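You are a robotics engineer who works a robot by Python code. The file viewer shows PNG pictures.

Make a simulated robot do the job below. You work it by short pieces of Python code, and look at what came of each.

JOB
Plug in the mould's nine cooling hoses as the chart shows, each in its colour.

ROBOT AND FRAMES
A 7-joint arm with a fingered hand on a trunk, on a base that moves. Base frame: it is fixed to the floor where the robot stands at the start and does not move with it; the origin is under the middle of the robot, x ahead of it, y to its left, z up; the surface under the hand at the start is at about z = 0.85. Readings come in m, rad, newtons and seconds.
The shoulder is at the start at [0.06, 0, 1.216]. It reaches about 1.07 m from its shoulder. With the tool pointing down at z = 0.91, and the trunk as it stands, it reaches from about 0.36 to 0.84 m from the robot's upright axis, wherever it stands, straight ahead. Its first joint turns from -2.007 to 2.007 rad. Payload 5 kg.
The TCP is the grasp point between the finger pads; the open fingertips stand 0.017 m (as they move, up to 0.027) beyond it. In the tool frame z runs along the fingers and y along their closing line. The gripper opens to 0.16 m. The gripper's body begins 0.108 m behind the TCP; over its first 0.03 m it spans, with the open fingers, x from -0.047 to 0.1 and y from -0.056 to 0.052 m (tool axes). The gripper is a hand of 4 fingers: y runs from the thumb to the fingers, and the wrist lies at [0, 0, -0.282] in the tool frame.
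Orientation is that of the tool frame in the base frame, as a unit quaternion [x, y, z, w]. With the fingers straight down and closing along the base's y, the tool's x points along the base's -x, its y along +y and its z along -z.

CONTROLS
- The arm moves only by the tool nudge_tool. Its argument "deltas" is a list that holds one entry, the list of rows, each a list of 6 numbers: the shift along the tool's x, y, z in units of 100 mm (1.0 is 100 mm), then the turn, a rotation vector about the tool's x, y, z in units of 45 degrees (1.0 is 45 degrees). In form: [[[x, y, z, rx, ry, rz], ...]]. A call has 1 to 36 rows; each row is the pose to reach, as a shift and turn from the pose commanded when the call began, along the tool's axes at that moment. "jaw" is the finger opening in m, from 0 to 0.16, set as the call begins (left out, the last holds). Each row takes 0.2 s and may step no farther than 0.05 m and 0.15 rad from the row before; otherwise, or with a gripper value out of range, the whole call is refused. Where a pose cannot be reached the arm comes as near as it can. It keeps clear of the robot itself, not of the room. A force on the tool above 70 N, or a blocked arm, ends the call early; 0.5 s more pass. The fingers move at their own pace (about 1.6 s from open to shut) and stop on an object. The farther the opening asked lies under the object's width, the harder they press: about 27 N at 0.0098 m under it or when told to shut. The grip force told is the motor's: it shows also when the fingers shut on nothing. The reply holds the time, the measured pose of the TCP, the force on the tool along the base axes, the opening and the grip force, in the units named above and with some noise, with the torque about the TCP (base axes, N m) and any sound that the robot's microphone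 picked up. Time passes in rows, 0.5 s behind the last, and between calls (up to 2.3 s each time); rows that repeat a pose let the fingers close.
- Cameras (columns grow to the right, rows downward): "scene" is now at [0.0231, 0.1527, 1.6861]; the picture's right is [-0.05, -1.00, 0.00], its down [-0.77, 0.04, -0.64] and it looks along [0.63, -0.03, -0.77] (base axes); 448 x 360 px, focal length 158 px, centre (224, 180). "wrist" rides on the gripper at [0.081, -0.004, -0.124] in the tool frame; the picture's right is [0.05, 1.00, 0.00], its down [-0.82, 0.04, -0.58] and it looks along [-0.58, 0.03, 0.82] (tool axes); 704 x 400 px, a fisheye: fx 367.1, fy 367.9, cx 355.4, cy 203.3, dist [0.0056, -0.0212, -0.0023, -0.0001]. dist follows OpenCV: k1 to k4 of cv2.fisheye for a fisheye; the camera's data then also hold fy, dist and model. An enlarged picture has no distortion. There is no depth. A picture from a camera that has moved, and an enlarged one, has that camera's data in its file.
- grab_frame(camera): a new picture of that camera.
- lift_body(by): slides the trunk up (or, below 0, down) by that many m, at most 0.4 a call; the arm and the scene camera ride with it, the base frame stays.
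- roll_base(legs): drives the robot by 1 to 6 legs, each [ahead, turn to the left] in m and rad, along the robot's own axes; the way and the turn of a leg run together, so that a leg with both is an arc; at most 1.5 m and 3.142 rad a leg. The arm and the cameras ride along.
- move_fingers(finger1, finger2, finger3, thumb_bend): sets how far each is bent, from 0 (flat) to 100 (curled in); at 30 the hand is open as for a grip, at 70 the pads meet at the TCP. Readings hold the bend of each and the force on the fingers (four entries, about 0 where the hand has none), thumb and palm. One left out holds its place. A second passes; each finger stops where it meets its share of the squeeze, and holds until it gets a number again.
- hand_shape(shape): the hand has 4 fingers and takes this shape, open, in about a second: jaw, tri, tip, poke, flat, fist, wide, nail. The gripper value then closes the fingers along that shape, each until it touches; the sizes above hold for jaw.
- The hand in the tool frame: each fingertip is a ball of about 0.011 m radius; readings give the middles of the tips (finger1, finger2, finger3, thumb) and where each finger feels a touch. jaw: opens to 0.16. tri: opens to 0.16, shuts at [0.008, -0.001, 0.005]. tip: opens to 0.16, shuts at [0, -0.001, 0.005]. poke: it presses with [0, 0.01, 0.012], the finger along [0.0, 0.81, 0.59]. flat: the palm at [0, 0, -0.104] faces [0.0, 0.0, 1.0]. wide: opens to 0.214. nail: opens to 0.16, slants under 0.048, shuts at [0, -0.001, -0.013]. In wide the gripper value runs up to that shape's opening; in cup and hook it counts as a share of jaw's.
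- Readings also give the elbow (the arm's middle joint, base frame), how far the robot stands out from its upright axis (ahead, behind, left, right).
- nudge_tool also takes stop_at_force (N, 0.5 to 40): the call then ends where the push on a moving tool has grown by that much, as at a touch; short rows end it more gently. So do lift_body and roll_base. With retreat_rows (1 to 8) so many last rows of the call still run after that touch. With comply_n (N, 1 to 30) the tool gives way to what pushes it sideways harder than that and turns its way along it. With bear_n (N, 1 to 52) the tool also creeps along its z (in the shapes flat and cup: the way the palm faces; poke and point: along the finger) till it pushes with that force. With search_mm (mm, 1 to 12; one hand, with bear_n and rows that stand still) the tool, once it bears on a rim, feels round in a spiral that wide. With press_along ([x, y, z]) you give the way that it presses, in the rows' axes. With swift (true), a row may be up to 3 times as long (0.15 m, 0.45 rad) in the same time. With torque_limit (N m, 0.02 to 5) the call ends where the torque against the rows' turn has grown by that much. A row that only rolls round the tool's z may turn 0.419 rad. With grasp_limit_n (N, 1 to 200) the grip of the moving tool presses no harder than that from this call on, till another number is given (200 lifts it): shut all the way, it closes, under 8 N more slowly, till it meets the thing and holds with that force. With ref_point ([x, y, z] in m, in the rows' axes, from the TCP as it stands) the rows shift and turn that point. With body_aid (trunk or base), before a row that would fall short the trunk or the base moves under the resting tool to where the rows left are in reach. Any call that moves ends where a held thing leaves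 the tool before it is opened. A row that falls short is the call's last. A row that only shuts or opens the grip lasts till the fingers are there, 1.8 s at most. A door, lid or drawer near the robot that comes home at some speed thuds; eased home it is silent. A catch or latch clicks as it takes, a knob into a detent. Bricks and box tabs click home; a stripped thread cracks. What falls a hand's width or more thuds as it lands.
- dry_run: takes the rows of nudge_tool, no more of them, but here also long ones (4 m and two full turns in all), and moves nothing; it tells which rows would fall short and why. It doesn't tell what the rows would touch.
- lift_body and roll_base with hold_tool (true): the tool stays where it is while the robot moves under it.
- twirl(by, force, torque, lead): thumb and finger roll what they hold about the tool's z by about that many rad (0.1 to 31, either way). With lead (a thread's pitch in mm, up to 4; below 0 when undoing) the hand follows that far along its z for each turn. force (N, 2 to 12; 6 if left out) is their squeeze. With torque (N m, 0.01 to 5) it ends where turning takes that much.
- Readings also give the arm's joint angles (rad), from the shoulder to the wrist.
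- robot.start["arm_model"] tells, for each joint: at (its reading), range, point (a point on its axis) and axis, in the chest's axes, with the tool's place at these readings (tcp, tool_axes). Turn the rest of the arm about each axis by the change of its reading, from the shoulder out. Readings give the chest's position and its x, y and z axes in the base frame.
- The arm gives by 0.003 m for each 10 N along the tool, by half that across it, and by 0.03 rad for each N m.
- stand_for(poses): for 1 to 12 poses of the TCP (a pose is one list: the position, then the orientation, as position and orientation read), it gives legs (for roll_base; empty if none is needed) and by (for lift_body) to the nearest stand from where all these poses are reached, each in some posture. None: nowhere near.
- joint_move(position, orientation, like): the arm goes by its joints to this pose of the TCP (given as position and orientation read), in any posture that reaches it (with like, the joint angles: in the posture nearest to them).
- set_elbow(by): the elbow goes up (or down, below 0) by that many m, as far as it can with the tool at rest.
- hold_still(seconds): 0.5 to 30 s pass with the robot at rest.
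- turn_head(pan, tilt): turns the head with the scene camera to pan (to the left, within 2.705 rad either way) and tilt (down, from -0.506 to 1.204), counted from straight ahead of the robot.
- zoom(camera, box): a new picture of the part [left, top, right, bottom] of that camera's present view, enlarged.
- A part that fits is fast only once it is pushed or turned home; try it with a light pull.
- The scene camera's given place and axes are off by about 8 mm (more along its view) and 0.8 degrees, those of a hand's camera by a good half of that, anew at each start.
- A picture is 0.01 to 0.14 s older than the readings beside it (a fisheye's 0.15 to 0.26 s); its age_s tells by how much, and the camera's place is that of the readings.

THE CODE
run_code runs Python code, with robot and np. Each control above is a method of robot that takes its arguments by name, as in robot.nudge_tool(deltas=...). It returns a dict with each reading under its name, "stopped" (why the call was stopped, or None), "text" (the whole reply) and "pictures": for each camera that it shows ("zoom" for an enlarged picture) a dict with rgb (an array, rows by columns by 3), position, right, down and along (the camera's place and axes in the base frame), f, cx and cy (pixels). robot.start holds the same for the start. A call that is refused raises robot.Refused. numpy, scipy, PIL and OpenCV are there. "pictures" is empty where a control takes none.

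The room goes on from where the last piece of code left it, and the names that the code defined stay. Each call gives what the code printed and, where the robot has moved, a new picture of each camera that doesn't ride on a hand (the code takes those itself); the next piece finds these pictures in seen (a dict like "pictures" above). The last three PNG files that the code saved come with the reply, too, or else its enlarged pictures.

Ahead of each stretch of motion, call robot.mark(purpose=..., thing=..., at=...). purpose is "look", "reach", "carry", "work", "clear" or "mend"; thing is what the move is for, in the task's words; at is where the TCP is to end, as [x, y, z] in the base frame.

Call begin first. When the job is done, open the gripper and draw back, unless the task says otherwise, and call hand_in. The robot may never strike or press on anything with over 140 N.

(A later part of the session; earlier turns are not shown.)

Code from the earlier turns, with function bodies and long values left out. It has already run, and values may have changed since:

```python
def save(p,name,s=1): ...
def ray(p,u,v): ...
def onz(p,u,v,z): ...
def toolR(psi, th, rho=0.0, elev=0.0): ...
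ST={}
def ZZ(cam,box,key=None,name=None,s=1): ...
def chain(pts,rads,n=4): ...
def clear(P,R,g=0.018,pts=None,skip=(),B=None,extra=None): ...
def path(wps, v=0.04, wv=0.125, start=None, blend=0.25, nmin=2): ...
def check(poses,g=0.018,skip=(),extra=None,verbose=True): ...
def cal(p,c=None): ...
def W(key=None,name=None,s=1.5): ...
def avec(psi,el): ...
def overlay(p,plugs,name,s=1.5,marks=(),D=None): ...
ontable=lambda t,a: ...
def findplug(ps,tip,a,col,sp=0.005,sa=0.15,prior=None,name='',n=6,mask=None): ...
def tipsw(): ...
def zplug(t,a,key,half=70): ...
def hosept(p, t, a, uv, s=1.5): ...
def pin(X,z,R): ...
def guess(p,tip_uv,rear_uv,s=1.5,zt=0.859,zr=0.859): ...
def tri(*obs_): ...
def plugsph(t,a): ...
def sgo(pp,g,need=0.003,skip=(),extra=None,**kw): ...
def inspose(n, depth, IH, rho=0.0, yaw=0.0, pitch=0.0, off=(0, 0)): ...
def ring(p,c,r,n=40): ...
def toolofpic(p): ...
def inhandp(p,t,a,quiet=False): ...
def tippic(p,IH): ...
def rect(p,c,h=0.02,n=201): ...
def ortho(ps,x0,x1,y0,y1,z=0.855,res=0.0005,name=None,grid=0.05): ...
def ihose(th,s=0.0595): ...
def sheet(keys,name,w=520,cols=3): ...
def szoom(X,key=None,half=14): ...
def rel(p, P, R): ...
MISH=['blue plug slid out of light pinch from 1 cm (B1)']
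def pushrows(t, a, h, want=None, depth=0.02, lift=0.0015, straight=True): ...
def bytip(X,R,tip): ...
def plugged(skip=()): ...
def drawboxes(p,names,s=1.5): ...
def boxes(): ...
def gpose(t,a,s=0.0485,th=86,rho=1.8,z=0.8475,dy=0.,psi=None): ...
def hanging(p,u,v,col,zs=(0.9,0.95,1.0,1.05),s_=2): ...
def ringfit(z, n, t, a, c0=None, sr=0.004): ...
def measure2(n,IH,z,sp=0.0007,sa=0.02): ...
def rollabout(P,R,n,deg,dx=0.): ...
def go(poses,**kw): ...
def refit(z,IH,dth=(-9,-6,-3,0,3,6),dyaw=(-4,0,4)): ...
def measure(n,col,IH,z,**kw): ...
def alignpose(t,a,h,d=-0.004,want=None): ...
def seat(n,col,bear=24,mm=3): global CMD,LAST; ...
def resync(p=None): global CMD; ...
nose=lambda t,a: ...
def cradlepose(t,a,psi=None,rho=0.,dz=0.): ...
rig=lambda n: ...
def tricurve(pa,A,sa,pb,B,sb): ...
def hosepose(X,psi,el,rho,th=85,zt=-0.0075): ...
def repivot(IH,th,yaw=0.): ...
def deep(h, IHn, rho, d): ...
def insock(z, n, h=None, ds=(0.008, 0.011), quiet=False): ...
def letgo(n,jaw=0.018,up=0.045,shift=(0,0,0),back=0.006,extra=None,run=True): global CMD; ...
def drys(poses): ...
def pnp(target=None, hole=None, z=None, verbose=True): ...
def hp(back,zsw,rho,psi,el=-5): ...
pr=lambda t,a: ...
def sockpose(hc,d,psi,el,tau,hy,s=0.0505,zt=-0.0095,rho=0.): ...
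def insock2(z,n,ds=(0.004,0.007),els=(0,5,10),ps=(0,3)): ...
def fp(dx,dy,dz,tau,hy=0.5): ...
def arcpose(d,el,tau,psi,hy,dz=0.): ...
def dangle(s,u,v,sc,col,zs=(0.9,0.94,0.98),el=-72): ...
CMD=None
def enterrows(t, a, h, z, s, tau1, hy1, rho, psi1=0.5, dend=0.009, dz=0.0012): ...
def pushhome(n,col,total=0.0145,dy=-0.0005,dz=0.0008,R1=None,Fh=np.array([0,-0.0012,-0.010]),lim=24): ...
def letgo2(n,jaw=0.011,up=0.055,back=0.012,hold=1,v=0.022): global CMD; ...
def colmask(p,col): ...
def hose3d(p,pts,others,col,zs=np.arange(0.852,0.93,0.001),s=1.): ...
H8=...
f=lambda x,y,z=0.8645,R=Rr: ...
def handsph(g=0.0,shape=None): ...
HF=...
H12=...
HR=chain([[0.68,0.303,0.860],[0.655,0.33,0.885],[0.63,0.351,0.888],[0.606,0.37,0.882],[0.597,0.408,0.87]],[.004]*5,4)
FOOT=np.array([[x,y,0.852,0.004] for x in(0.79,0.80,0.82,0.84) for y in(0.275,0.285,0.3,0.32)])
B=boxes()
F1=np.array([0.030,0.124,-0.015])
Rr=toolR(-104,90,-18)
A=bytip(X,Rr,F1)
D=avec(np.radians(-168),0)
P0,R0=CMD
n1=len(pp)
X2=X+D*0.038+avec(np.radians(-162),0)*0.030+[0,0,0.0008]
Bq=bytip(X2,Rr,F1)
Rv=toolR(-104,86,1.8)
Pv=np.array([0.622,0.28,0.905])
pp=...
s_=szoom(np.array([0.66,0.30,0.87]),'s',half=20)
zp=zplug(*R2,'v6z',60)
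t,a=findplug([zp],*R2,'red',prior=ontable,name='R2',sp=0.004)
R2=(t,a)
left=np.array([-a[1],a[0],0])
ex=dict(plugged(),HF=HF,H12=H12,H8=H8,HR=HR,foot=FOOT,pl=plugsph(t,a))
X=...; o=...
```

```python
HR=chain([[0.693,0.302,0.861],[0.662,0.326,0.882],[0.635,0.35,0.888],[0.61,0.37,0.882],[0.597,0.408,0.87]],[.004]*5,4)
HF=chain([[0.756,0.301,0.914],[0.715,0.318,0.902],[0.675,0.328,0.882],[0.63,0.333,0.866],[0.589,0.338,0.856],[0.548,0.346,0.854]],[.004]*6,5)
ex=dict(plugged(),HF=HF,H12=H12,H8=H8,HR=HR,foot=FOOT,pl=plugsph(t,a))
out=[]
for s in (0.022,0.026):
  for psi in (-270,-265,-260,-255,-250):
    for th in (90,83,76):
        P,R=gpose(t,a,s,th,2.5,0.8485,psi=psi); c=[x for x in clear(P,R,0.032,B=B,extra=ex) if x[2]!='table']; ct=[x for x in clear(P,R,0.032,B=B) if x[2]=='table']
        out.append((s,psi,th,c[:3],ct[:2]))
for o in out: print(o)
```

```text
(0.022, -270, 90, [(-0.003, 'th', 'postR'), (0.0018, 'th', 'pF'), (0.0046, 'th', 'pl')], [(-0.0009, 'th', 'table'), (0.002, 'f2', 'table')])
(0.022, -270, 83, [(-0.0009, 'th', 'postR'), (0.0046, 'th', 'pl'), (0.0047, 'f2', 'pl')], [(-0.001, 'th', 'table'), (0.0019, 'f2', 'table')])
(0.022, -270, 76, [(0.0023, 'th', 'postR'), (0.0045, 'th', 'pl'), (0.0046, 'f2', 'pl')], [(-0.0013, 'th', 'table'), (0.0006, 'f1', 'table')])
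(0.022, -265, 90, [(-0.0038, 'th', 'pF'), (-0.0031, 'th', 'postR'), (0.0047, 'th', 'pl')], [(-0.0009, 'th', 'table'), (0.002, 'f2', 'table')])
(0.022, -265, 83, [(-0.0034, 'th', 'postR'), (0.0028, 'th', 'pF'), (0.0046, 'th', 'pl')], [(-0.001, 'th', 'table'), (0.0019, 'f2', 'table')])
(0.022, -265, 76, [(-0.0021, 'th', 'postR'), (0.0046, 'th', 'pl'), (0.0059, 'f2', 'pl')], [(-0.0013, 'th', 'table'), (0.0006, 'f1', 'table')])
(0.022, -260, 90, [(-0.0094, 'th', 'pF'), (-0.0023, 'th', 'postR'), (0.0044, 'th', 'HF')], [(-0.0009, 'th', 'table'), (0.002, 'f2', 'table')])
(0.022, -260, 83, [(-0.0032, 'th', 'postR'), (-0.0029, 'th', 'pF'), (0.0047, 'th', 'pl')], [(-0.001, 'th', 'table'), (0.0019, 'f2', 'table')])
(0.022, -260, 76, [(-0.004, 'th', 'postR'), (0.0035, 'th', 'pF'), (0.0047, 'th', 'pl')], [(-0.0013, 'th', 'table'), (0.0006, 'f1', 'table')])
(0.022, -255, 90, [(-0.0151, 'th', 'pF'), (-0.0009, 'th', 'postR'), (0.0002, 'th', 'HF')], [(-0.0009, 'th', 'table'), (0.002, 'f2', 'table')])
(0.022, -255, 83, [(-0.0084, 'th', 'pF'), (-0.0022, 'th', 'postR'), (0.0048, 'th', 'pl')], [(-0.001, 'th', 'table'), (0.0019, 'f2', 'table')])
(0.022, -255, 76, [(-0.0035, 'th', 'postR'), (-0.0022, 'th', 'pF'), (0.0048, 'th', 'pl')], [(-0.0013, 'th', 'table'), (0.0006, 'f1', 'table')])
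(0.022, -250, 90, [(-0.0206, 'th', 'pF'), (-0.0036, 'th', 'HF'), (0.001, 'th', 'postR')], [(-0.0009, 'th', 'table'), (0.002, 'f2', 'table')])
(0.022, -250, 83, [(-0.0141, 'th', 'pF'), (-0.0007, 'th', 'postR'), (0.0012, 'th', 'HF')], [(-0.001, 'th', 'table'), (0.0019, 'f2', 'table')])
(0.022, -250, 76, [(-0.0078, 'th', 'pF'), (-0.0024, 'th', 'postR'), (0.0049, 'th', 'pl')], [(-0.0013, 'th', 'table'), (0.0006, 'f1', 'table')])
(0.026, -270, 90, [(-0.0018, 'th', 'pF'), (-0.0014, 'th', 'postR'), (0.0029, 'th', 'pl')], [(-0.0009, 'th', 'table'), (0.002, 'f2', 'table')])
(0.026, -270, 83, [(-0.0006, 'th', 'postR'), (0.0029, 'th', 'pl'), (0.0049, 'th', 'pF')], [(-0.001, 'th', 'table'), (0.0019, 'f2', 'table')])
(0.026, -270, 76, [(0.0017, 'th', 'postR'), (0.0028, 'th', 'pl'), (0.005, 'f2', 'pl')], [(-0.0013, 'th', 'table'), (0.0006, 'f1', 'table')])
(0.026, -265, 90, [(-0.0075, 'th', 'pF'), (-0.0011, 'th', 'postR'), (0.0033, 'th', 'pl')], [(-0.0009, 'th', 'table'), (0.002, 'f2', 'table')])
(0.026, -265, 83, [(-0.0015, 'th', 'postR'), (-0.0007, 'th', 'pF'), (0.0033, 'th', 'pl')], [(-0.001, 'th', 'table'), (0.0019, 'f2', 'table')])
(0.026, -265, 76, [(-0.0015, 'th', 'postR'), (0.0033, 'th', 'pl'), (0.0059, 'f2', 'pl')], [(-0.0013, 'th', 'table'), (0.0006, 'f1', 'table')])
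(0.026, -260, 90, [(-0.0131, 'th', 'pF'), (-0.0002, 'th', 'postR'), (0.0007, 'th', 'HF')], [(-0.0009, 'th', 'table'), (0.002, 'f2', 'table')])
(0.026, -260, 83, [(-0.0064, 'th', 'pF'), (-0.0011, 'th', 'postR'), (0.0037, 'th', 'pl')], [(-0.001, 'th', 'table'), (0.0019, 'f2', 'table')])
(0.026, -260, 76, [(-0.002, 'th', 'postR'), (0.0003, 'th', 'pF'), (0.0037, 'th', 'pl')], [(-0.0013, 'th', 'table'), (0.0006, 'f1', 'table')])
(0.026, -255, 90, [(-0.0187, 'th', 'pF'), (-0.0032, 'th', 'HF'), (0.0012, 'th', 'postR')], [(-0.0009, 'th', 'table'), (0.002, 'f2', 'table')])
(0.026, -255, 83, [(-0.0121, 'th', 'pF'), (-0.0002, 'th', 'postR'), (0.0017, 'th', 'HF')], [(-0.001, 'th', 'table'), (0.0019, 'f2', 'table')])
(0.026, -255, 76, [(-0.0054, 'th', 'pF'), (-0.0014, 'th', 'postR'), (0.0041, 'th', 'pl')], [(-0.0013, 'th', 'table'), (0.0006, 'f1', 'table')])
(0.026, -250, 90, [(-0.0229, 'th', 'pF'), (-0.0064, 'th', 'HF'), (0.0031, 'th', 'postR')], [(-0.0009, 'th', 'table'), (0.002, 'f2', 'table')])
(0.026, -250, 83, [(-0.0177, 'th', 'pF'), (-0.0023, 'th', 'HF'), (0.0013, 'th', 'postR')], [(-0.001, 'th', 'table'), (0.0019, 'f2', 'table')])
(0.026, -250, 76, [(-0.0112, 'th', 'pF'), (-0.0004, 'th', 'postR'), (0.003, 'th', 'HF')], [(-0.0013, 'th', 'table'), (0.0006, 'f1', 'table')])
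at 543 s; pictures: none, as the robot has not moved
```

```python
sz=szoom(np.array([0.645,0.345,0.885]),'sz',half=10); save(sz,'z.png',2)
q=cal(ST['s'])
for u,v in ((450,308),(400,335),(365,352),(328,376),(305,415),(280,450),(262,468),(215,487),(170,515)):
    print((u,v),[np.round(onz(q,u/2,v/2,z),3).tolist()[:2] for z in(0.87,0.885,0.90)])
X=np.array([0.640,0.347,0.885]); ex=dict(plugged(),HF=HF,H12=H12,H8=H8,foot=FOOT); out=[]
for psi in range(-100,-49,5):
    for th in (80,90,100,110):
        for rho in (0,8,16,24,32):
            P,R=hosepose(X,psi,0,rho,th,zt=-0.011); c=clear(P,R,0.022,B=B,extra=ex); out.append((c[0][0],psi,th,rho,c[:3]))
out.sort(key=lambda o:-o[0])
for o in out[:14]: print(o)
```

```text
(450, 308) [[0.683, 0.297], [0.672, 0.299], [0.66, 0.301]]
(400, 335) [[0.671, 0.316], [0.66, 0.318], [0.649, 0.32]]
(365, 352) [[0.664, 0.329], [0.653, 0.331], [0.642, 0.332]]
(328, 376) [[0.653, 0.343], [0.643, 0.344], [0.632, 0.345]]
(305, 415) [[0.637, 0.352], [0.626, 0.353], [0.616, 0.354]]
(280, 450) [[0.622, 0.361], [0.612, 0.362], [0.601, 0.363]]
(262, 468) [[0.615, 0.368], [0.604, 0.369], [0.594, 0.369]]
(215, 487) [[0.607, 0.384], [0.597, 0.385], [0.587, 0.385]]
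(170, 515) [[0.596, 0.4], [0.586, 0.4], [0.576, 0.4]]
(0.0032, -85, 110, 16, [(0.0032, 'th', 'HF'), (0.0045, 'f3', 'HF'), (0.0066, 'f3', 'pF')])
(0.0025, -80, 110, 16, [(0.0025, 'th', 'HF'), (0.0031, 'f1', 'H8'), (0.0049, 'f1', 'p12')])
(0.0011, -85, 100, 16, [(0.0011, 'f1', 'H8'), (0.0018, 'f1', 'p12'), (0.0031, 'f1', 'H12')])
(0.0005, -90, 100, 16, [(0.0005, 'f3', 'pF'), (0.0023, 'f3', 'HF'), (0.005, 'th', 'HF')])
(-0.0001, -95, 110, 24, [(-0.0001, 'th', 'H12'), (0.0006, 'th', 'HF'), (0.002, 'f3', 'pF')])
(-0.0007, -90, 100, 24, [(-0.0007, 'th', 'HF'), (0.0025, 'th', 'H12'), (0.0055, 'f1', 'H8')])
(-0.001, -95, 100, 24, [(-0.001, 'th', 'H12'), (0.0015, 'th', 'HF'), (0.0067, 'f3', 'pF')])
(-0.0014, -60, 90, 16, [(-0.0014, 'f2', 'H8'), (-0.0, 'f1', 'H8'), (0.0017, 'th', 'HF')])
(-0.0016, -90, 110, 24, [(-0.0016, 'th', 'HF'), (0.0035, 'th', 'H12'), (0.0075, 'f3', 'pF')])
(-0.0016, -60, 90, 8, [(-0.0016, 'f2', 'H8'), (-0.0008, 'f3', 'p12'), (-0.0006, 'f1', 'H8')])
(-0.0019, -90, 90, 8, [(-0.0019, 'f1', 'H8'), (-0.0008, 'f3', 'HF'), (0.0008, 'f3', 'pF')])
(-0.0019, -90, 110, 16, [(-0.0019, 'f3', 'HF'), (-0.0001, 'f3', 'pF'), (0.0043, 'th', 'HF')])
(-0.002, -100, 100, 0, [(-0.002, 'f3', 'pF'), (-0.0018, 'f2', 'HF'), (-0.0014, 'f3', 'HF')])
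(-0.002, -70, 80, 16, [(-0.002, 'f1', 'H8'), (0.0002, 'f2', 'H8'), (0.0023, 'th', 'HF')])
at 543 s; pictures: z.png
```

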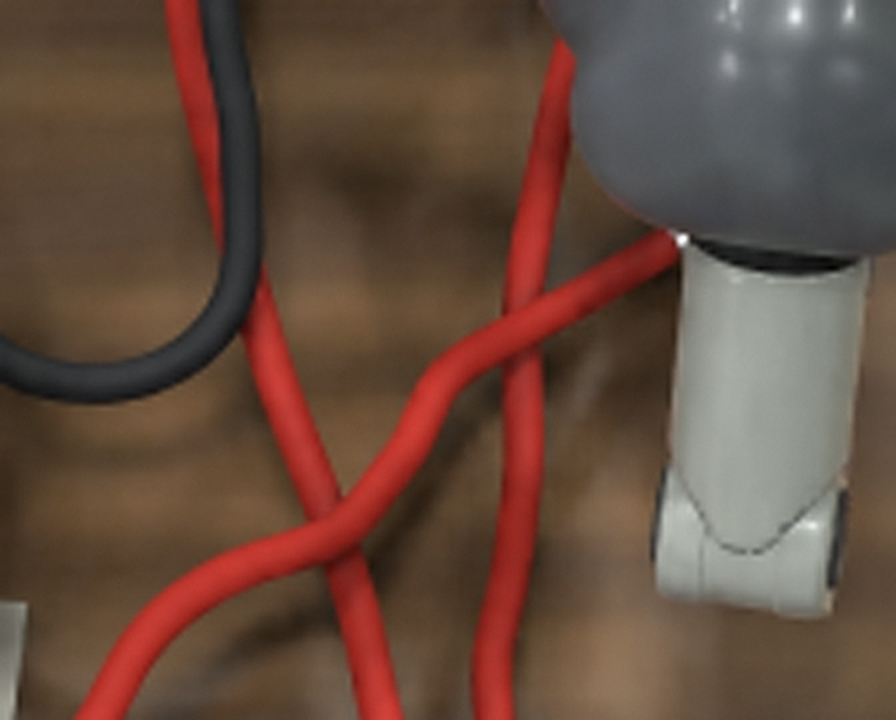

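```python
X=np.array([0.643,0.345,0.883]); G=hosepose(X,-85,0,16,108,zt=-0.011)
pre=(G[0]+np.array([-0.004,-0.003,0.026]),G[1])
robot.mark(purpose='reach',thing='red hose from 7, where it bridges the 12-F loop',at=[float(x) for x in G[0]])
pp=path([(np.array([0.615,0.30,0.925]),toolR(-95,100,12)),pre],start=CMD,v=0.025,blend=0.15)
r=sgo(pp,0.026,0.001,extra=dict(ex,HR=HR),exact=True,jaw=0.028)
if r:
    w=W('v7','w.png',1.5); s_=szoom(np.array([0.64,0.33,0.885]),'s',half=16); save(s_,'s.png',2)
```

```text
7 rows; ik err 0.0001 q [ 0.47  0.72  0.54  2.04 -0.03  0.26 -0.31] 
  clear: [(0.007, ('f1', 'H8'), 6), (0.007, ('f1', 'pF'), 0), (0.0085, ('f1', 'HF'), 0), (0.0096, ('f1', 'p8'), 6), (0.0118, ('th', 'HR'), 6), (0.0132, ('f3', 'pF'), 5)]
t 545.2 pos [0.6441, 0.3439, 0.898] F [0.1, 0.0, 0.7] T [-0.03, -0.01, 0.01] gap 0.0268 gf 0.0 q [0.466, 0.721, 0.538, 2.046, -0.044, 0.258, -0.295] stopped None
  > joints allow a turn about the tool's z of: [4.538, -3.665]
  err mm [ 1.1 -1.9 -1.4] deg 0.46
at 545 s; pictures: scene, w.png, s.png
```

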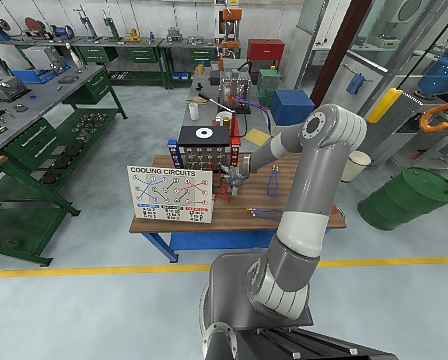

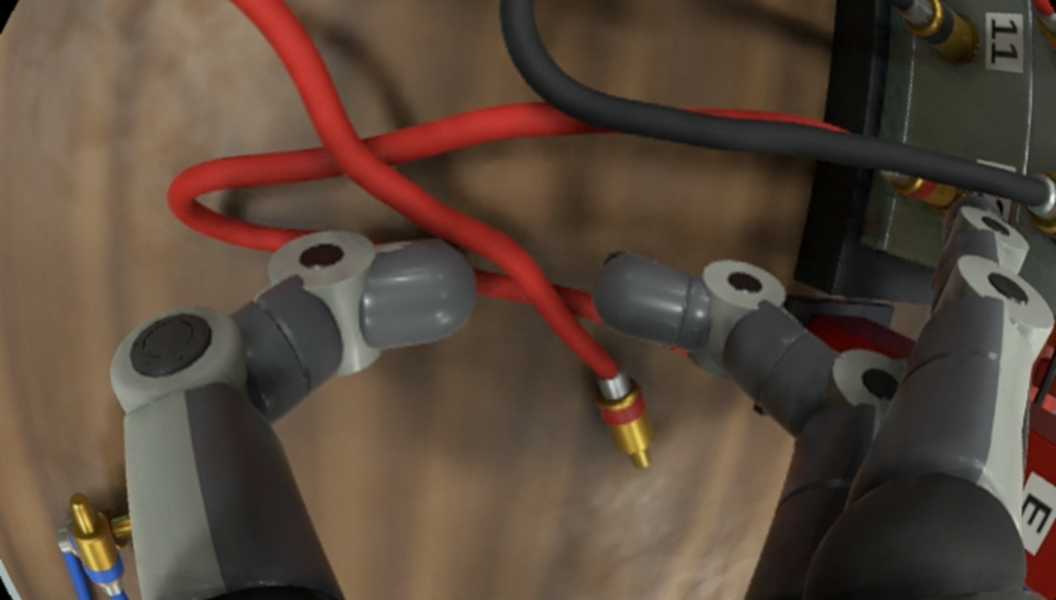

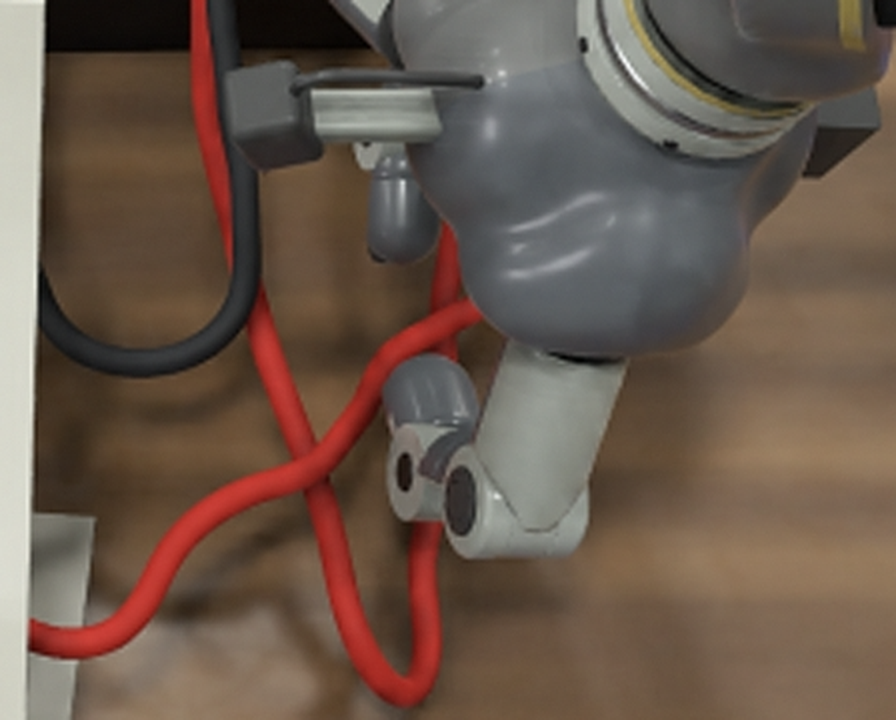

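```python
def tri2(pa,ua,pb,ub):
    o1,d1=ray(cal(pa),*ua); o2,d2=ray(cal(pb),*ub); k=np.linalg.lstsq(np.c_[d1,-d2],o2-o1,rcond=None)[0]; A=o1+d1*k[0]; Bq=o2+d2*k[1]; return (A+Bq)/2,np.linalg.norm(A-Bq)
print('bend',tri2(ST['v7'],(512/1.5,254/1.5),ST['sz'],(442/2,378/2)))
print('bend2',tri2(ST['v7'],(350/1.5,156/1.5),ST['sz'],(342/2,530/2)))
hose3d(ST['v7'],[(590,352),(565,322),(540,288),(512,254),(470,233),(420,205),(370,172),(330,120)],[ST['sz'],ST['v6']],'red',zs=np.arange(0.852,0.91,0.001),s=1.5)
print('F'); hose3d(ST['v7'],[(585,304),(490,284),(260,236),(215,222)],[ST['v6']],'red',zs=np.arange(0.852,0.91,0.001),s=1.5)
print('12'); hose3d(ST['v7'],[(540,118),(450,130),(400,145),(300,166),(230,174)],[ST['sz']],'red',zs=np.arange(0.852,0.91,0.001),s=1.5)
print('K'); hose3d(ST['v7'],[(950,168),(800,142),(650,118),(570,95),(525,45)],[ST['s']],'black',zs=np.arange(0.88,0.99,0.001),s=1.5);
```

```text
bend (array([0.6404, 0.3463, 0.8854]), np.float64(0.0008427541053006894))
bend2 (array([0.5936, 0.3691, 0.9018]), np.float64(0.0015723303756846883))
(590, 352) [0.6805 0.3081 0.865 ] score 3.2 [0.866, 0.852]
(565, 322) [0.6654 0.3219 0.873 ] score 4.0 [0.874, 0.857]
(540, 288) [0.6623 0.3276 0.853 ] score 4.0 [0.853, 0.852]
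(512, 254) [0.6404 0.346  0.886 ] score 2.0 [0.886, 0.852]
(470, 233) [0.627  0.3515 0.889 ] score 2.0 [0.889, 0.852]
(420, 205) [0.6123 0.3585 0.893 ] score 2.0 [0.893, 0.852]
(370, 172) [0.5994 0.3631 0.856 ] score 2.0 [0.856, 0.852]
(330, 120) [0.5882 0.3779 0.904 ] score 2.0 [0.904, 0.852]
F
(585, 304) [0.6645 0.3329 0.888 ] score 4.0 [0.888]
(490, 284) [0.6419 0.3299 0.86  ] score 3.0 [0.86]
(260, 236) [0.5642 0.3399 0.852 ] score 4.0 [0.852]
(215, 222) [0.5507 0.3456 0.861 ] score 4.0 [0.861]
12
(540, 118) [0.6373 0.3838 0.904 ] score 2.4 [0.904]
(450, 130) [0.6153 0.378  0.909 ] score 4.0 [0.909]
(400, 145) [0.6066 0.3729 0.878 ] score 4.0 [0.878]
(300, 166) [0.5815 0.3665 0.897 ] score 4.0 [0.897]
(230, 174) [0.5648 0.3643 0.901 ] score 4.0 [0.901]
K
(950, 168) [0.6911 0.3888 0.978 ] score 4.0 [0.978]
(800, 142) [0.71   0.3918 0.916 ] score 1.1 [0.916]
(650, 118) [0.6517 0.3862 0.932 ] score 3.4 [0.932]
(570, 95) [0.6308 0.3866 0.94  ] score 3.6 [0.94]
(525, 45) [0.6121 0.3873 0.975 ] score 3.5 [0.975]
at 545 s; pictures: none, as the robot has not moved
```

```python
X=np.array([0.6435,0.3435,0.8845]); G=rel(ST['v7'],*hosepose(X,-85,0,16,108,zt=-0.0115))
robot.mark(purpose='reach',thing='red hose from 7, where it bridges the 12-F loop',at=[float(x) for x in G[0]])
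pp=path([G],start=CMD,v=0.012); check(pp,0.027,extra=ex)
r=go(pp,exact=True,stop_at_force=8)
if not r['stopped']:
    r=go([G]*4,exact=True,jaw=0.0); tipsw(); W('v8','w.png',1.5)
```

```text
4 rows; ik err 0.0001 q [ 0.45  0.78  0.52  2.02 -0.04  0.22 -0.29] 
  clear: [(0.0019, ('th', 'HF'), 3), (0.0043, ('f3', 'HF'), 3), (0.0047, ('f3', 'pF'), 3), (0.0074, ('f1', 'p12'), 3), (0.0077, ('f1', 'H8'), 0), (0.008, ('f2', 'HF'), 3)]
t 546.6 pos [0.6471, 0.3445, 0.8751] F [0.6, 0.5, -0.2] T [-0.02, 0.02, -0.02] gap 0.0268 gf 0.0 q [0.443, 0.78, 0.513, 2.021, -0.047, 0.22, -0.29] stopped None
  > joints allow a turn about the tool's z of: [4.538, -3.665]
  err mm [-0.2 -2.8 -0.3] deg 0.46
t 548.7 pos [0.6462, 0.3457, 0.8756] F [0.6, 0.5, 0.1] T [-0.03, -0.05, -0.02] gap 0.0041 gf 27.3 q [0.445, 0.778, 0.513, 2.023, -0.047, 0.216, -0.29] stopped None
  > mean force: [-0.13, -0.01, 0.22]
  > joints allow a turn about the tool's z of: [4.538, -3.665]
  err mm [-1.1 -1.6  0.2] deg 0.47
[[0.0302, 0.1078, -0.0017], [0.0004, 0.0114, -0.0137], [-0.0303, 0.1078, -0.0017], [0.0, -0.0154, -0.0151]] [0.1, 0.1, 0.0, 0.0, 0.1, 0.1] z [0.9158, 0.8914, 0.8983, 0.8852]
at 549 s; pictures: scene, w.png
```

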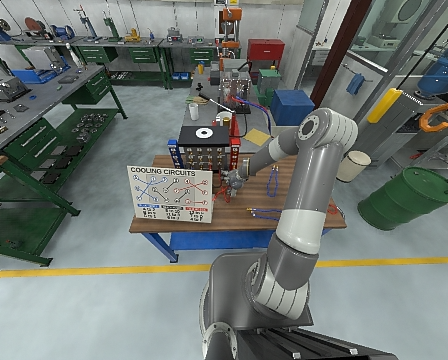

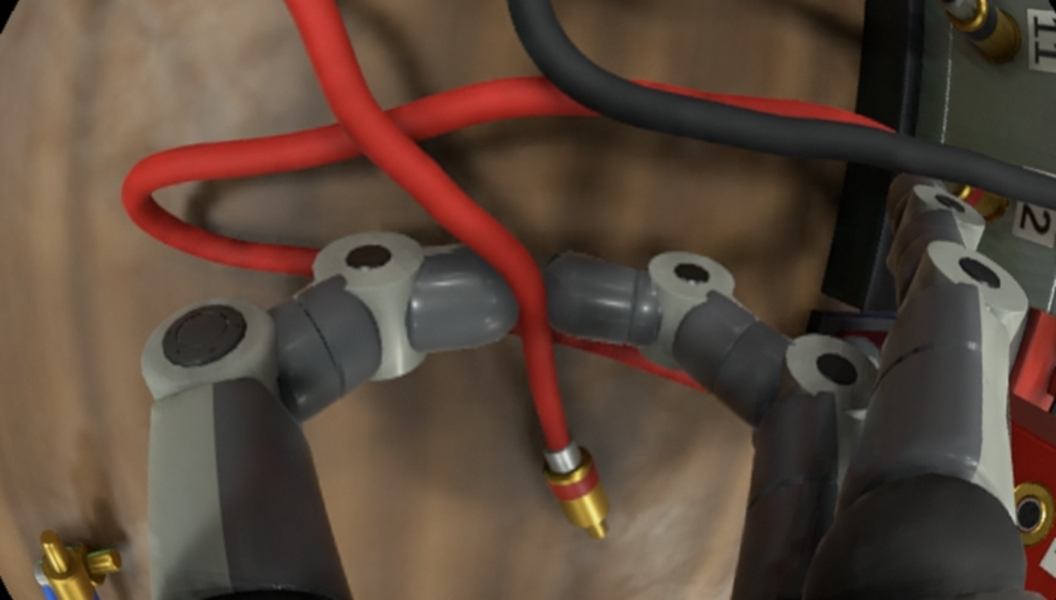

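```python
P0,R0=CMD; Xd=np.array([0.615,0.275,0.8635]); Rd=toolR(-98,92,2)
Pd=Xd-Rd@np.array([0,-0.0015,-0.0135])
robot.mark(purpose='mend',thing='lay the free end of the red hose on the clear bench',at=[float(x) for x in Pd])
pp=path([(P0+[-0.008,-0.006,0.035],R0),(np.array([0.622,0.295,0.915]),toolR(-93,102,12)),(Pd+[0,-0.004,0.03],toolR(-98,95,5)),(Pd,Rd)],start=CMD,v=0.022,blend=0.15)
r=sgo(pp,0.004,0.0,skip=('table',),extra=ex,exact=True)
if r: tipsw(); W('v9','w.png',1.5); s_=szoom(np.array([0.62,0.30,0.87]),'s',half=26); save(s_,'s.png',2)
```

```text
9 rows; ik err 0.0002 q [ 0.03  0.74  0.06  1.94 -0.15  0.49  0.06] 
  clear: [(-0.004, ('f3', 'HF'), 0), (-0.0013, ('f1', 'H12'), 0), (0.0028, ('f1', 'HF'), 5), (0.0028, ('f3', 'pF'), 2), (0.0036, ('f1', 'p12'), 0), (0.0089, ('f1', 'H8'), 1)]
NOT RUN
at 549 s; pictures: none, as the robot has not moved
```

```python
IDLE=[[0.108,-0.002]]
pp=path([(P0+[-0.010,-0.004,0.04],R0),(np.array([0.618,0.295,0.922]),toolR(-93,102,13)),(Pd+[0,-0.006,0.035],toolR(-98,95,5)),(Pd,Rd)],start=CMD,v=0.022,blend=0.15)
r=sgo(pp,0.004,0.0,skip=('table',),extra=ex,exact=True)
if r: tipsw(); W('v9','w.png',1.5); s_=szoom(np.array([0.62,0.30,0.87]),'s',half=26); save(s_,'s.png',2)
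IDLE=None
```

```text
10 rows; ik err 0.0002 q [ 0.03  0.74  0.06  1.94 -0.16  0.49  0.07] 
  clear: [(0.0013, ('f3', 'HF'), 0), (0.0035, ('f1', 'p12'), 0), (0.0042, ('f1', 'H12'), 0), (0.0052, ('f1', 'pF'), 6), (0.0064, ('f3', 'pF'), 0), (0.0065, ('f1', 'H8'), 1)]
t 551.4 pos [0.617, 0.2729, 0.8552] F [-4.7, 0.0, 12.4] T [-0.33, -1.11, -0.14] gap 0.0041 gf 27.3 q [0.014, 0.719, 0.045, 1.969, -0.155, 0.44, 0.099] stopped None
  > touch: [[0.03, 0.0954, 0.0139], -, [-0.0317, 0.0967, 0.0107], -]
  > joints allow a turn about the tool's z of: [4.189, -3.84]
  err mm [-0.  -2.3  5.1] deg 2.36
[[0.0295, 0.0959, 0.0042], [0.0004, 0.0114, -0.0137], [-0.0305, 0.0974, 0.0032], [0.0, -0.0154, -0.0151]] [3.5, 0.0, 8.5, 0.0, 0.0, 0.0] z [0.8589, 0.8697, 0.8585, 0.8691]
at 552 s; pictures: scene, w.png, s.png
```

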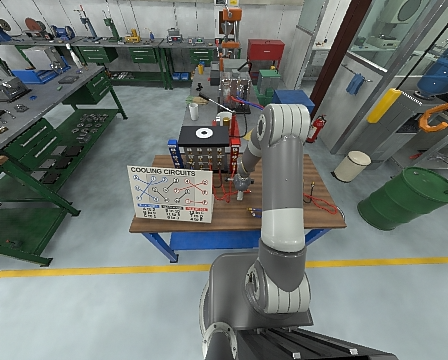

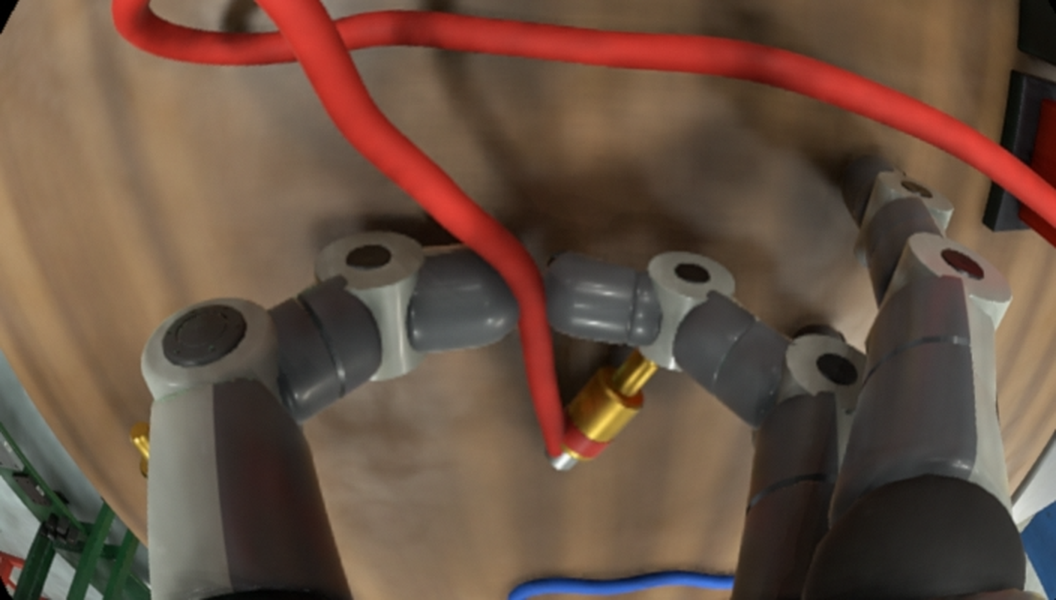

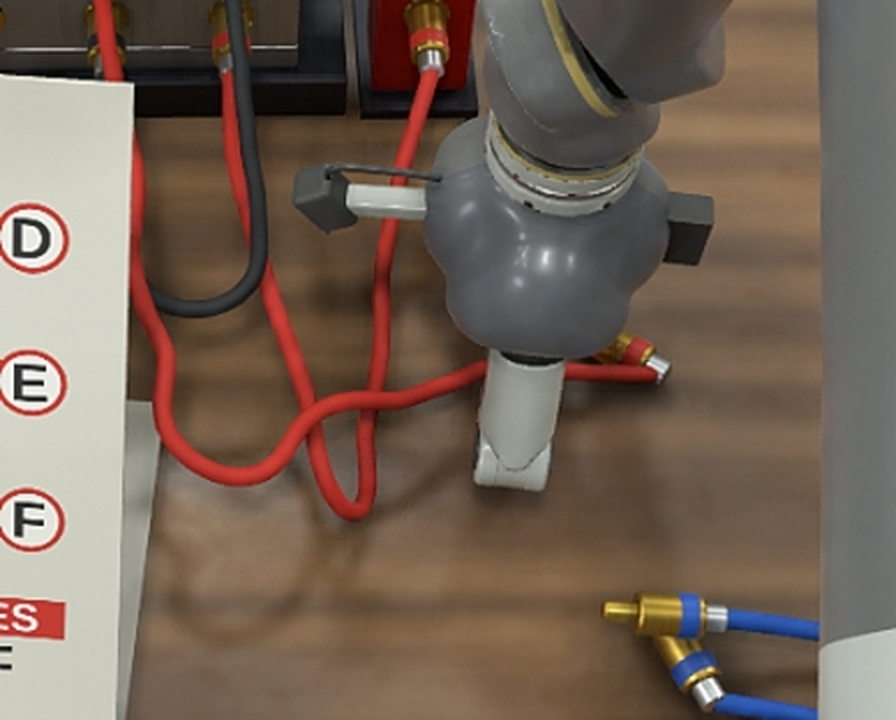

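```python
MISH.append('idle fingers rested on the bench (12 N) while laying red end')
P0,R0=CMD; Ru=toolR(-98,90,8); Pu=np.array([0.612,0.238,0.925])
robot.mark(purpose='mend',thing='lay the free end of the red hose straight',at=[0.612,0.283,0.856])
pp=path([(P0+[0,0.002,0.04],Ru),(P0+[-0.002,-0.012,0.07],Ru),(Pu,Ru)],start=CMD,v=0.022,blend=0.15)
r=sgo(pp,0.004,0.0,skip=('table',),extra=ex,exact=True)
if r: W('v10','w.png',1.5); s_=szoom(np.array([0.62,0.26,0.89]),'s',half=26); save(s_,'s.png',2)
```

```text
7 rows; ik err 0.0002 q [ 0.04  0.54  0.02  2.06 -0.18  0.47  0.06] 
  clear: [(0.012, ('f1', 'HF'), 2), (0.0201, ('f1', 'pF'), 3), (0.0407, ('cam', 'H8'), 0), (0.0431, ('th', 'HF'), 0), (0.0445, ('f2', 'HF'), 0), (0.0596, ('f2', 'pF'), 0)]
t 553.3 pos [0.6132, 0.2377, 0.925] F [-0.5, 0.9, -0.9] T [0.03, 0.03, 0.01] gap 0.0042 gf 26.4 q [0.042, 0.534, 0.014, 2.058, -0.183, 0.482, 0.049] stopped None
  > joints allow a turn about the tool's z of: [4.363, -3.665]
  err mm [ 1.2 -0.3  0. ] deg 0.37
at 555 s; pictures: scene, w.png, s.png
```

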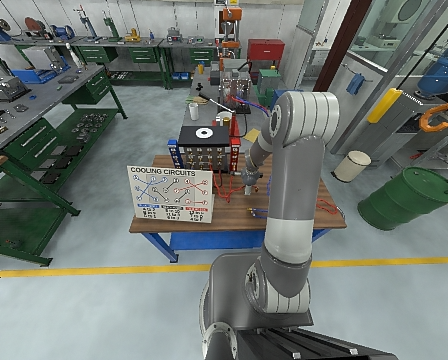

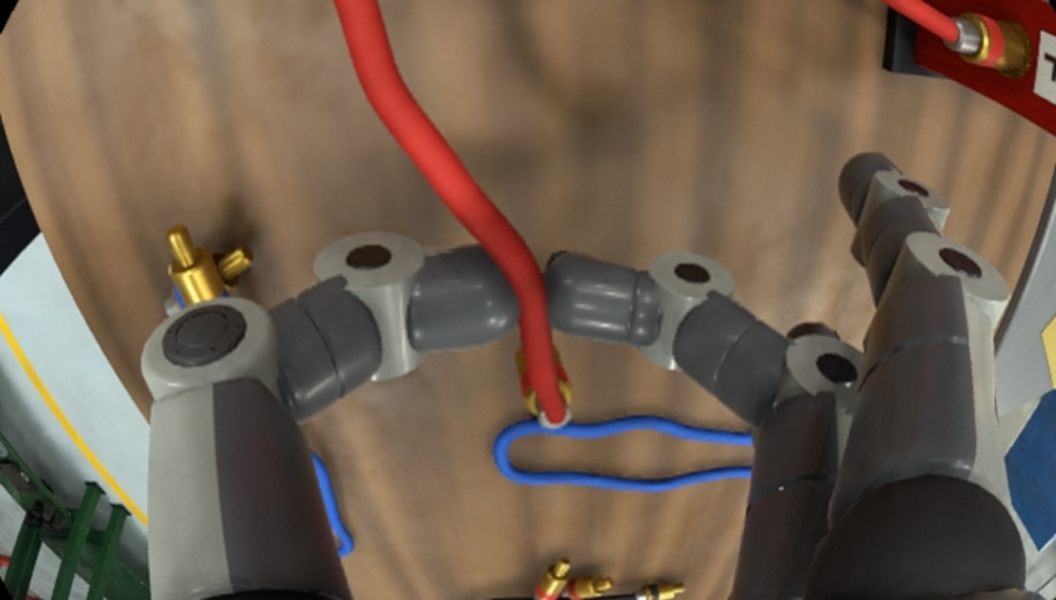

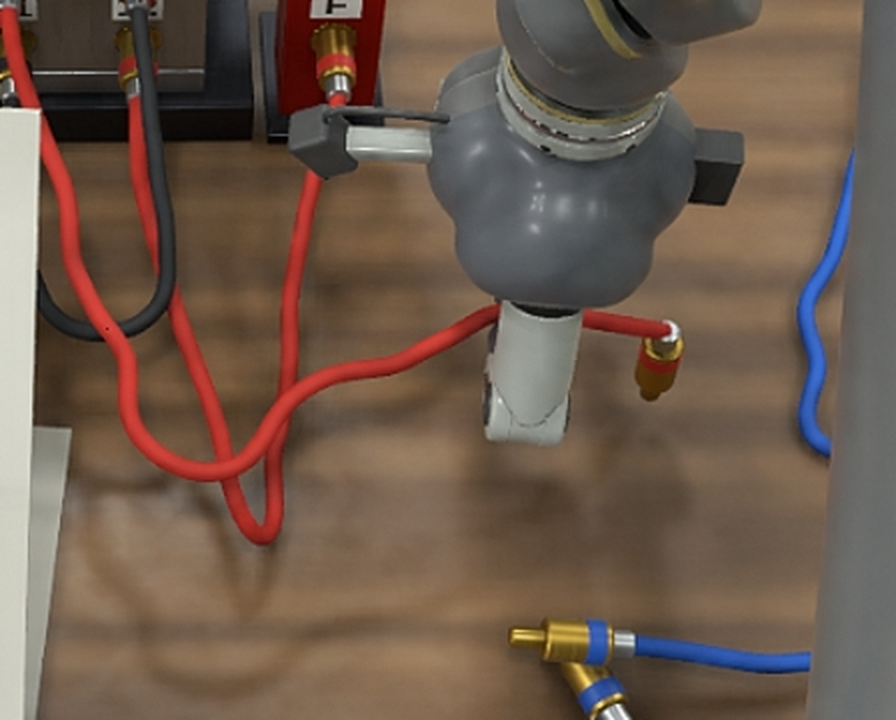

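```python
J,e=tri2(ST['v10'],(554/1.5,413/1.5),ST['s'],(668/2,329/2)); print(J,e,J-CMD[0])
P0,R0=CMD; dzj=J[2]-P0[2]; z0=0.903-dzj; zf=0.8555; print(z0)
Pa=np.array([0.615,0.205,z0+0.002]); dy=np.array([0.14,0.99,0])
wp=[(np.array([0.615,0.205,z0+0.014]),Ru),(Pa,Ru),(Pa+dy*0.028-[0,0,(z0-zf)*0.25+0.002],Ru),(Pa+dy*0.048-[0,0,(z0-zf)*0.6+0.002],Ru),(np.r_[(Pa+dy*0.062)[:2],zf],Ru)]
robot.mark(purpose='mend',thing='lay the free end of the red hose straight',at=[float(x) for x in wp[-1][0]])
pp=path(wp,start=CMD,v=0.018,blend=0.12)
r=sgo(pp,0.004,-0.003,extra=ex,exact=True)
if r: tipsw(); W('v11','w.png',1.5); s_=szoom(np.array([0.62,0.28,0.87]),'s',half=26); save(s_,'s.png',2)
```

```text
[0.6163 0.1666 0.9151] 0.0009070236164305495 [ 0.0043 -0.0714 -0.0099]
0.9129243449821743
9 rows; ik err 0.0001 q [-0.04  0.7  -0.01  2.01 -0.15  0.34  0.15] 
  clear: [(0.0039, ('th', 'table'), 8), (0.004, ('f1', 'table'), 8), (0.004, ('f3', 'table'), 8), (0.0094, ('f2', 'table'), 8), (0.0201, ('f1', 'HF'), 8), (0.0323, ('f1', 'pF'), 6)]
t 557.0 pos [0.6242, 0.2647, 0.855] F [-1.4, 0.1, -0.1] T [0.01, -0.01, 0.0] gap 0.004 gf 26.5 q [-0.045, 0.703, -0.017, 2.009, -0.143, 0.335, 0.148] stopped None
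  > joints allow a turn about the tool's z of: [4.189, -3.84]
  err mm [ 0.5 -1.7 -0.5] deg 0.33
[[0.03, 0.0943, 0.0051], [0.0004, 0.0114, -0.0137], [-0.0301, 0.0956, 0.0032], [0.0, -0.0154, -0.0151]] [0.1, 0.0, 0.1, 0.0, 0.0, 0.0] z [0.8635, 0.8702, 0.8657, 0.8677]
at 557 s; pictures: scene, w.png, s.png
```

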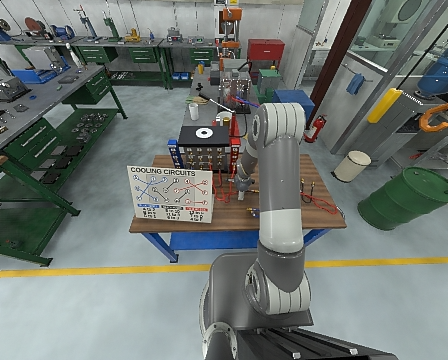

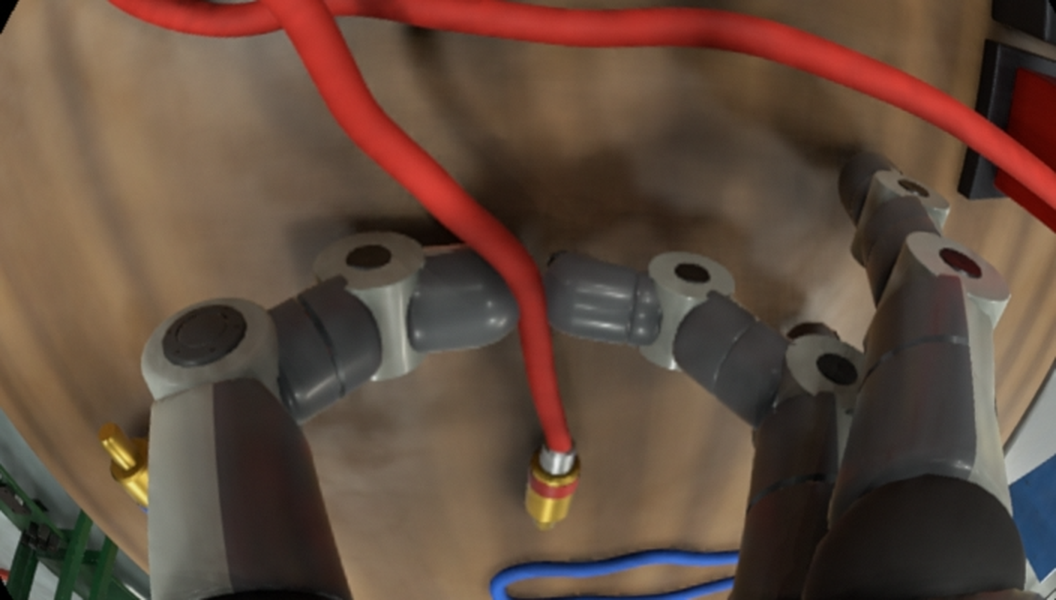

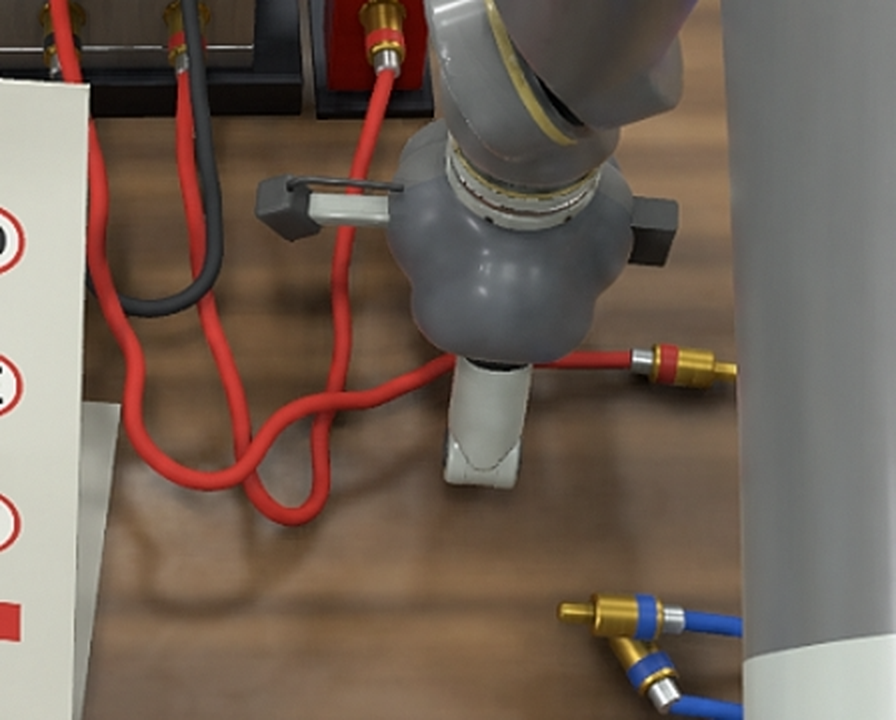

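```python
w=ST['v11']; t,a=guess(w,(545,530),(560,447),1.5); zp=zplug(t,a,'v11z',45)
t,a=findplug([zp,ST['s']],t,a,'red',prior=ontable,name='R2',sp=0.004); R2=(t,a)
P0,R0=CMD; G=gpose(t,a,0.064,86,1.8,0.8495,psi=-98)
robot.mark(purpose='reach',thing='ferrule of the red hose from 7',at=[float(x) for x in G[0]])
pp=[(P0,R0)]+path([G],start=CMD,v=0.014)
r=sgo(pp,0.018,0.0,skip=('table',),extra=ex,exact=True,jaw=0.019)
if r:
    tipsw(); W('v12','w.png',1.5); zp=ZZ('wrist',[280,150,430,330],'v12z'); t,a=findplug([zp],t,a,'red',prior=ontable,name='R2',sp=0.004); overlay(zp,[(t,a)],'o.png',1); inhandp(zp,t,a); R2=(t,a)
```

```text
len 0.05547695745485486
R2 tip [0.6188 0.1433 0.8593] psi -100.0 el 0.1 inl (177, 1148)
7 rows; ik err 0.0002 q [ 0.02  0.77 -0.05  1.87 -0.23  0.56  0.03] 
  clear: [(0.0125, ('f1', 'pF'), 0), (0.0144, ('f1', 'HF'), 0), (0.0367, ('f1', 'foot'), 2), (0.0375, ('f1', 'postR'), 1), (0.0399, ('cam', 'H8'), 0), (0.0491, ('th', 'HF'), 0)]
t 559.6 pos [0.6325, 0.2041, 0.8496] F [-0.3, -0.5, 0.7] T [0.04, -0.02, -0.04] gap 0.0195 gf 0.1 q [0.026, 0.771, -0.045, 1.868, -0.223, 0.555, 0.021] stopped None
  > touch: [-, -, -, [0.0082, -0.0133, -0.0011]]
  > joints allow a turn about the tool's z of: [4.189, -3.665]
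  err mm [ 0.8 -1.1  0.1] deg 0.16
[[0.0303, 0.1238, -0.0154], [0.001, 0.0191, -0.0124], [-0.0306, 0.1252, -0.015], [0.0, -0.0219, -0.0143]] [0.0, 0.2, 0.0, 0.0, 0.7, 0.0] z [0.8668, 0.8625, 0.8706, 0.8632]
R2 tip [0.6277 0.1586 0.8589] psi -99.9 el 0.1 inl (113, 541)
  in hand: s 0.0476 off [0.0001 0.0054 0.0044] theta 86.4 yaw -1.9 tip [-0.0474  0.0024 -0.0056]
at 560 s; pictures: scene, w.png, o.png
```

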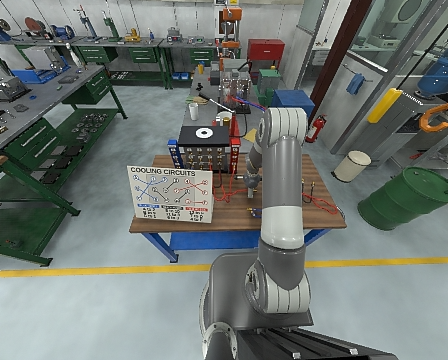

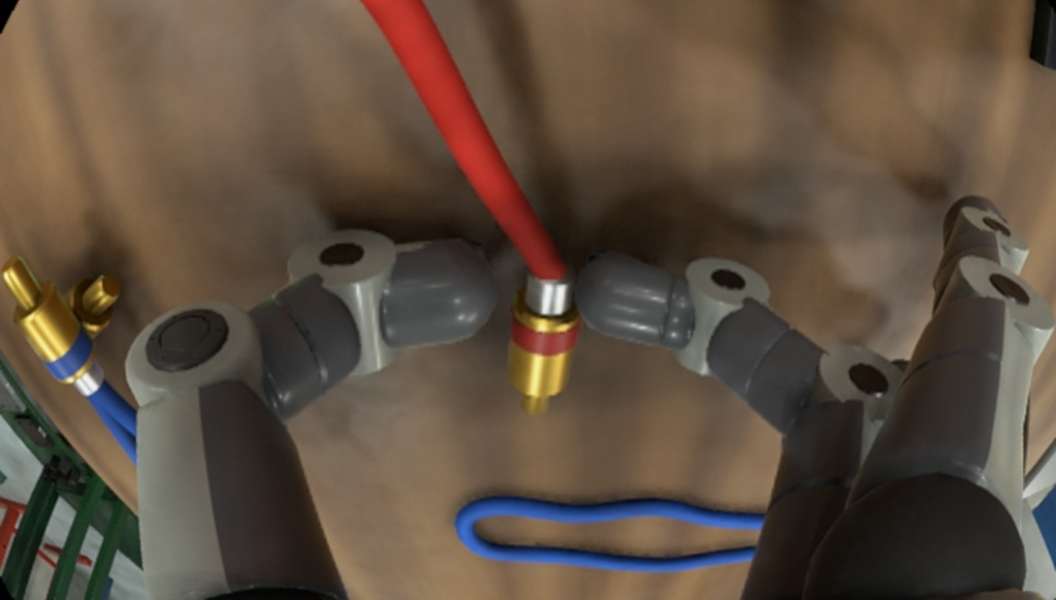

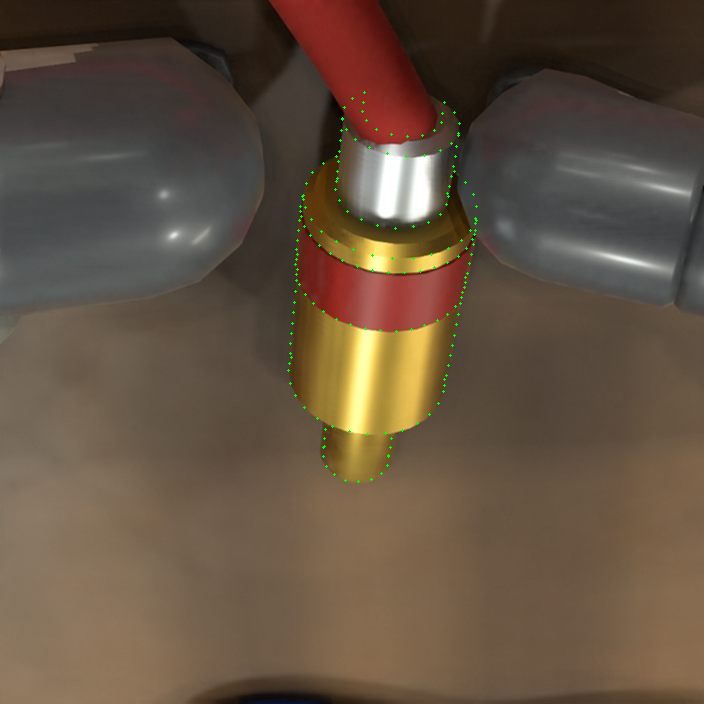

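```python
G=rel(ST['v12z'],*gpose(t,a,0.0490,86,1.8,0.8472,dy=-0.003,psi=-98)); G[0][2]=0.8472; print(G[0]-CMD[0])
robot.mark(purpose='reach',thing='ferrule of the red hose from 7',at=[float(x) for x in G[0]])
r=go([G],exact=True,quiet=True); r=go([G]*3,exact=True,jaw=0.0072); tipsw()
zp=ZZ('wrist',[280,150,430,330],'g1'); t,a=findplug([zp],t,a,'red',name='R2',sp=0.003); overlay(zp,[(t,a)],'o.png',1); IH=inhandp(zp,t,a)
```

```text
[ 0.0027  0.0008 -0.0023]
t 561.3 pos [0.635, 0.2059, 0.8485] F [1.3, -0.5, 1.9] T [0.02, -0.21, -0.02] gap 0.0065 gf 9.2 q [0.023, 0.777, -0.047, 1.862, -0.222, 0.55, 0.026] stopped None
  > mean force: [-0.11, -0.07, 2.61]
  > touch: [[0.0313, 0.1168, 0.0005], [0.0006, 0.0008, -0.0134], -, [-0.0002, -0.0057, -0.0127]]
  > joints allow a turn about the tool's z of: [4.189, -3.665]
  err mm [ 0.6 -0.   1.3] deg 0.38
[[0.03, 0.1169, -0.0087], [-0.0003, 0.0096, -0.0156], [-0.0301, 0.1139, -0.0072], [-0.0007, -0.0154, -0.0161]] [2.0, 9.3, 0.1, 0.0, 9.2, 0.0] z [0.8595, 0.8644, 0.8619, 0.864]
R2 tip [0.6567 0.1682 0.8299] psi -74.1 el -49.2 inl (13, -18)
  in hand: s 0.0524 off [-0.0033  0.0159 -0.0069] theta 34.0 yaw 13.7 tip [-0.0318  0.0269  0.0223]
at 561 s; pictures: scene, o.png
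```

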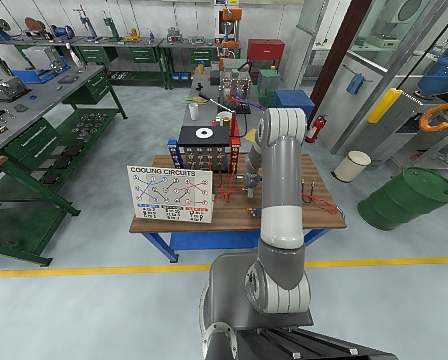

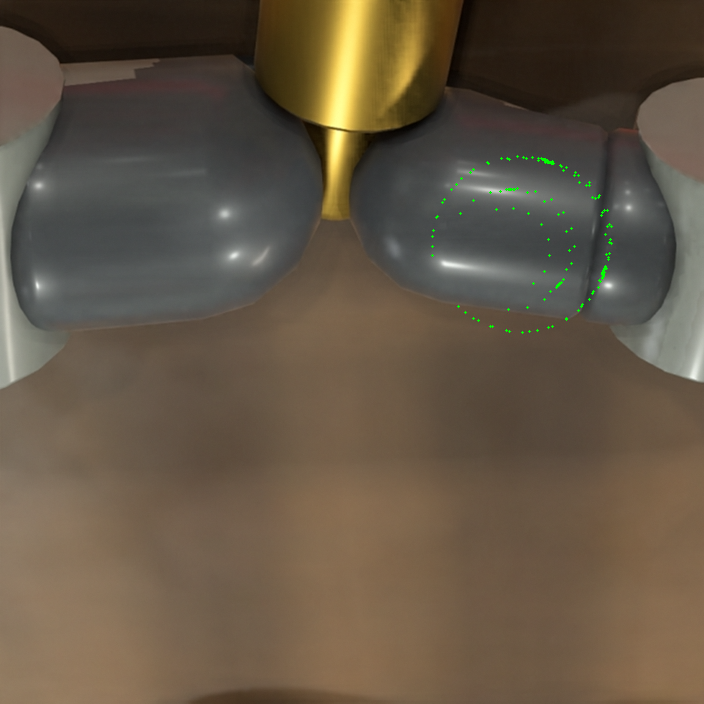

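```python
W('v13','w.png',1.5); s_=szoom(np.array([0.62,0.30,0.87]),'s',half=26); save(s_,'s.png',2)
```

```text
at 561 s; pictures: w.png, s.png
```

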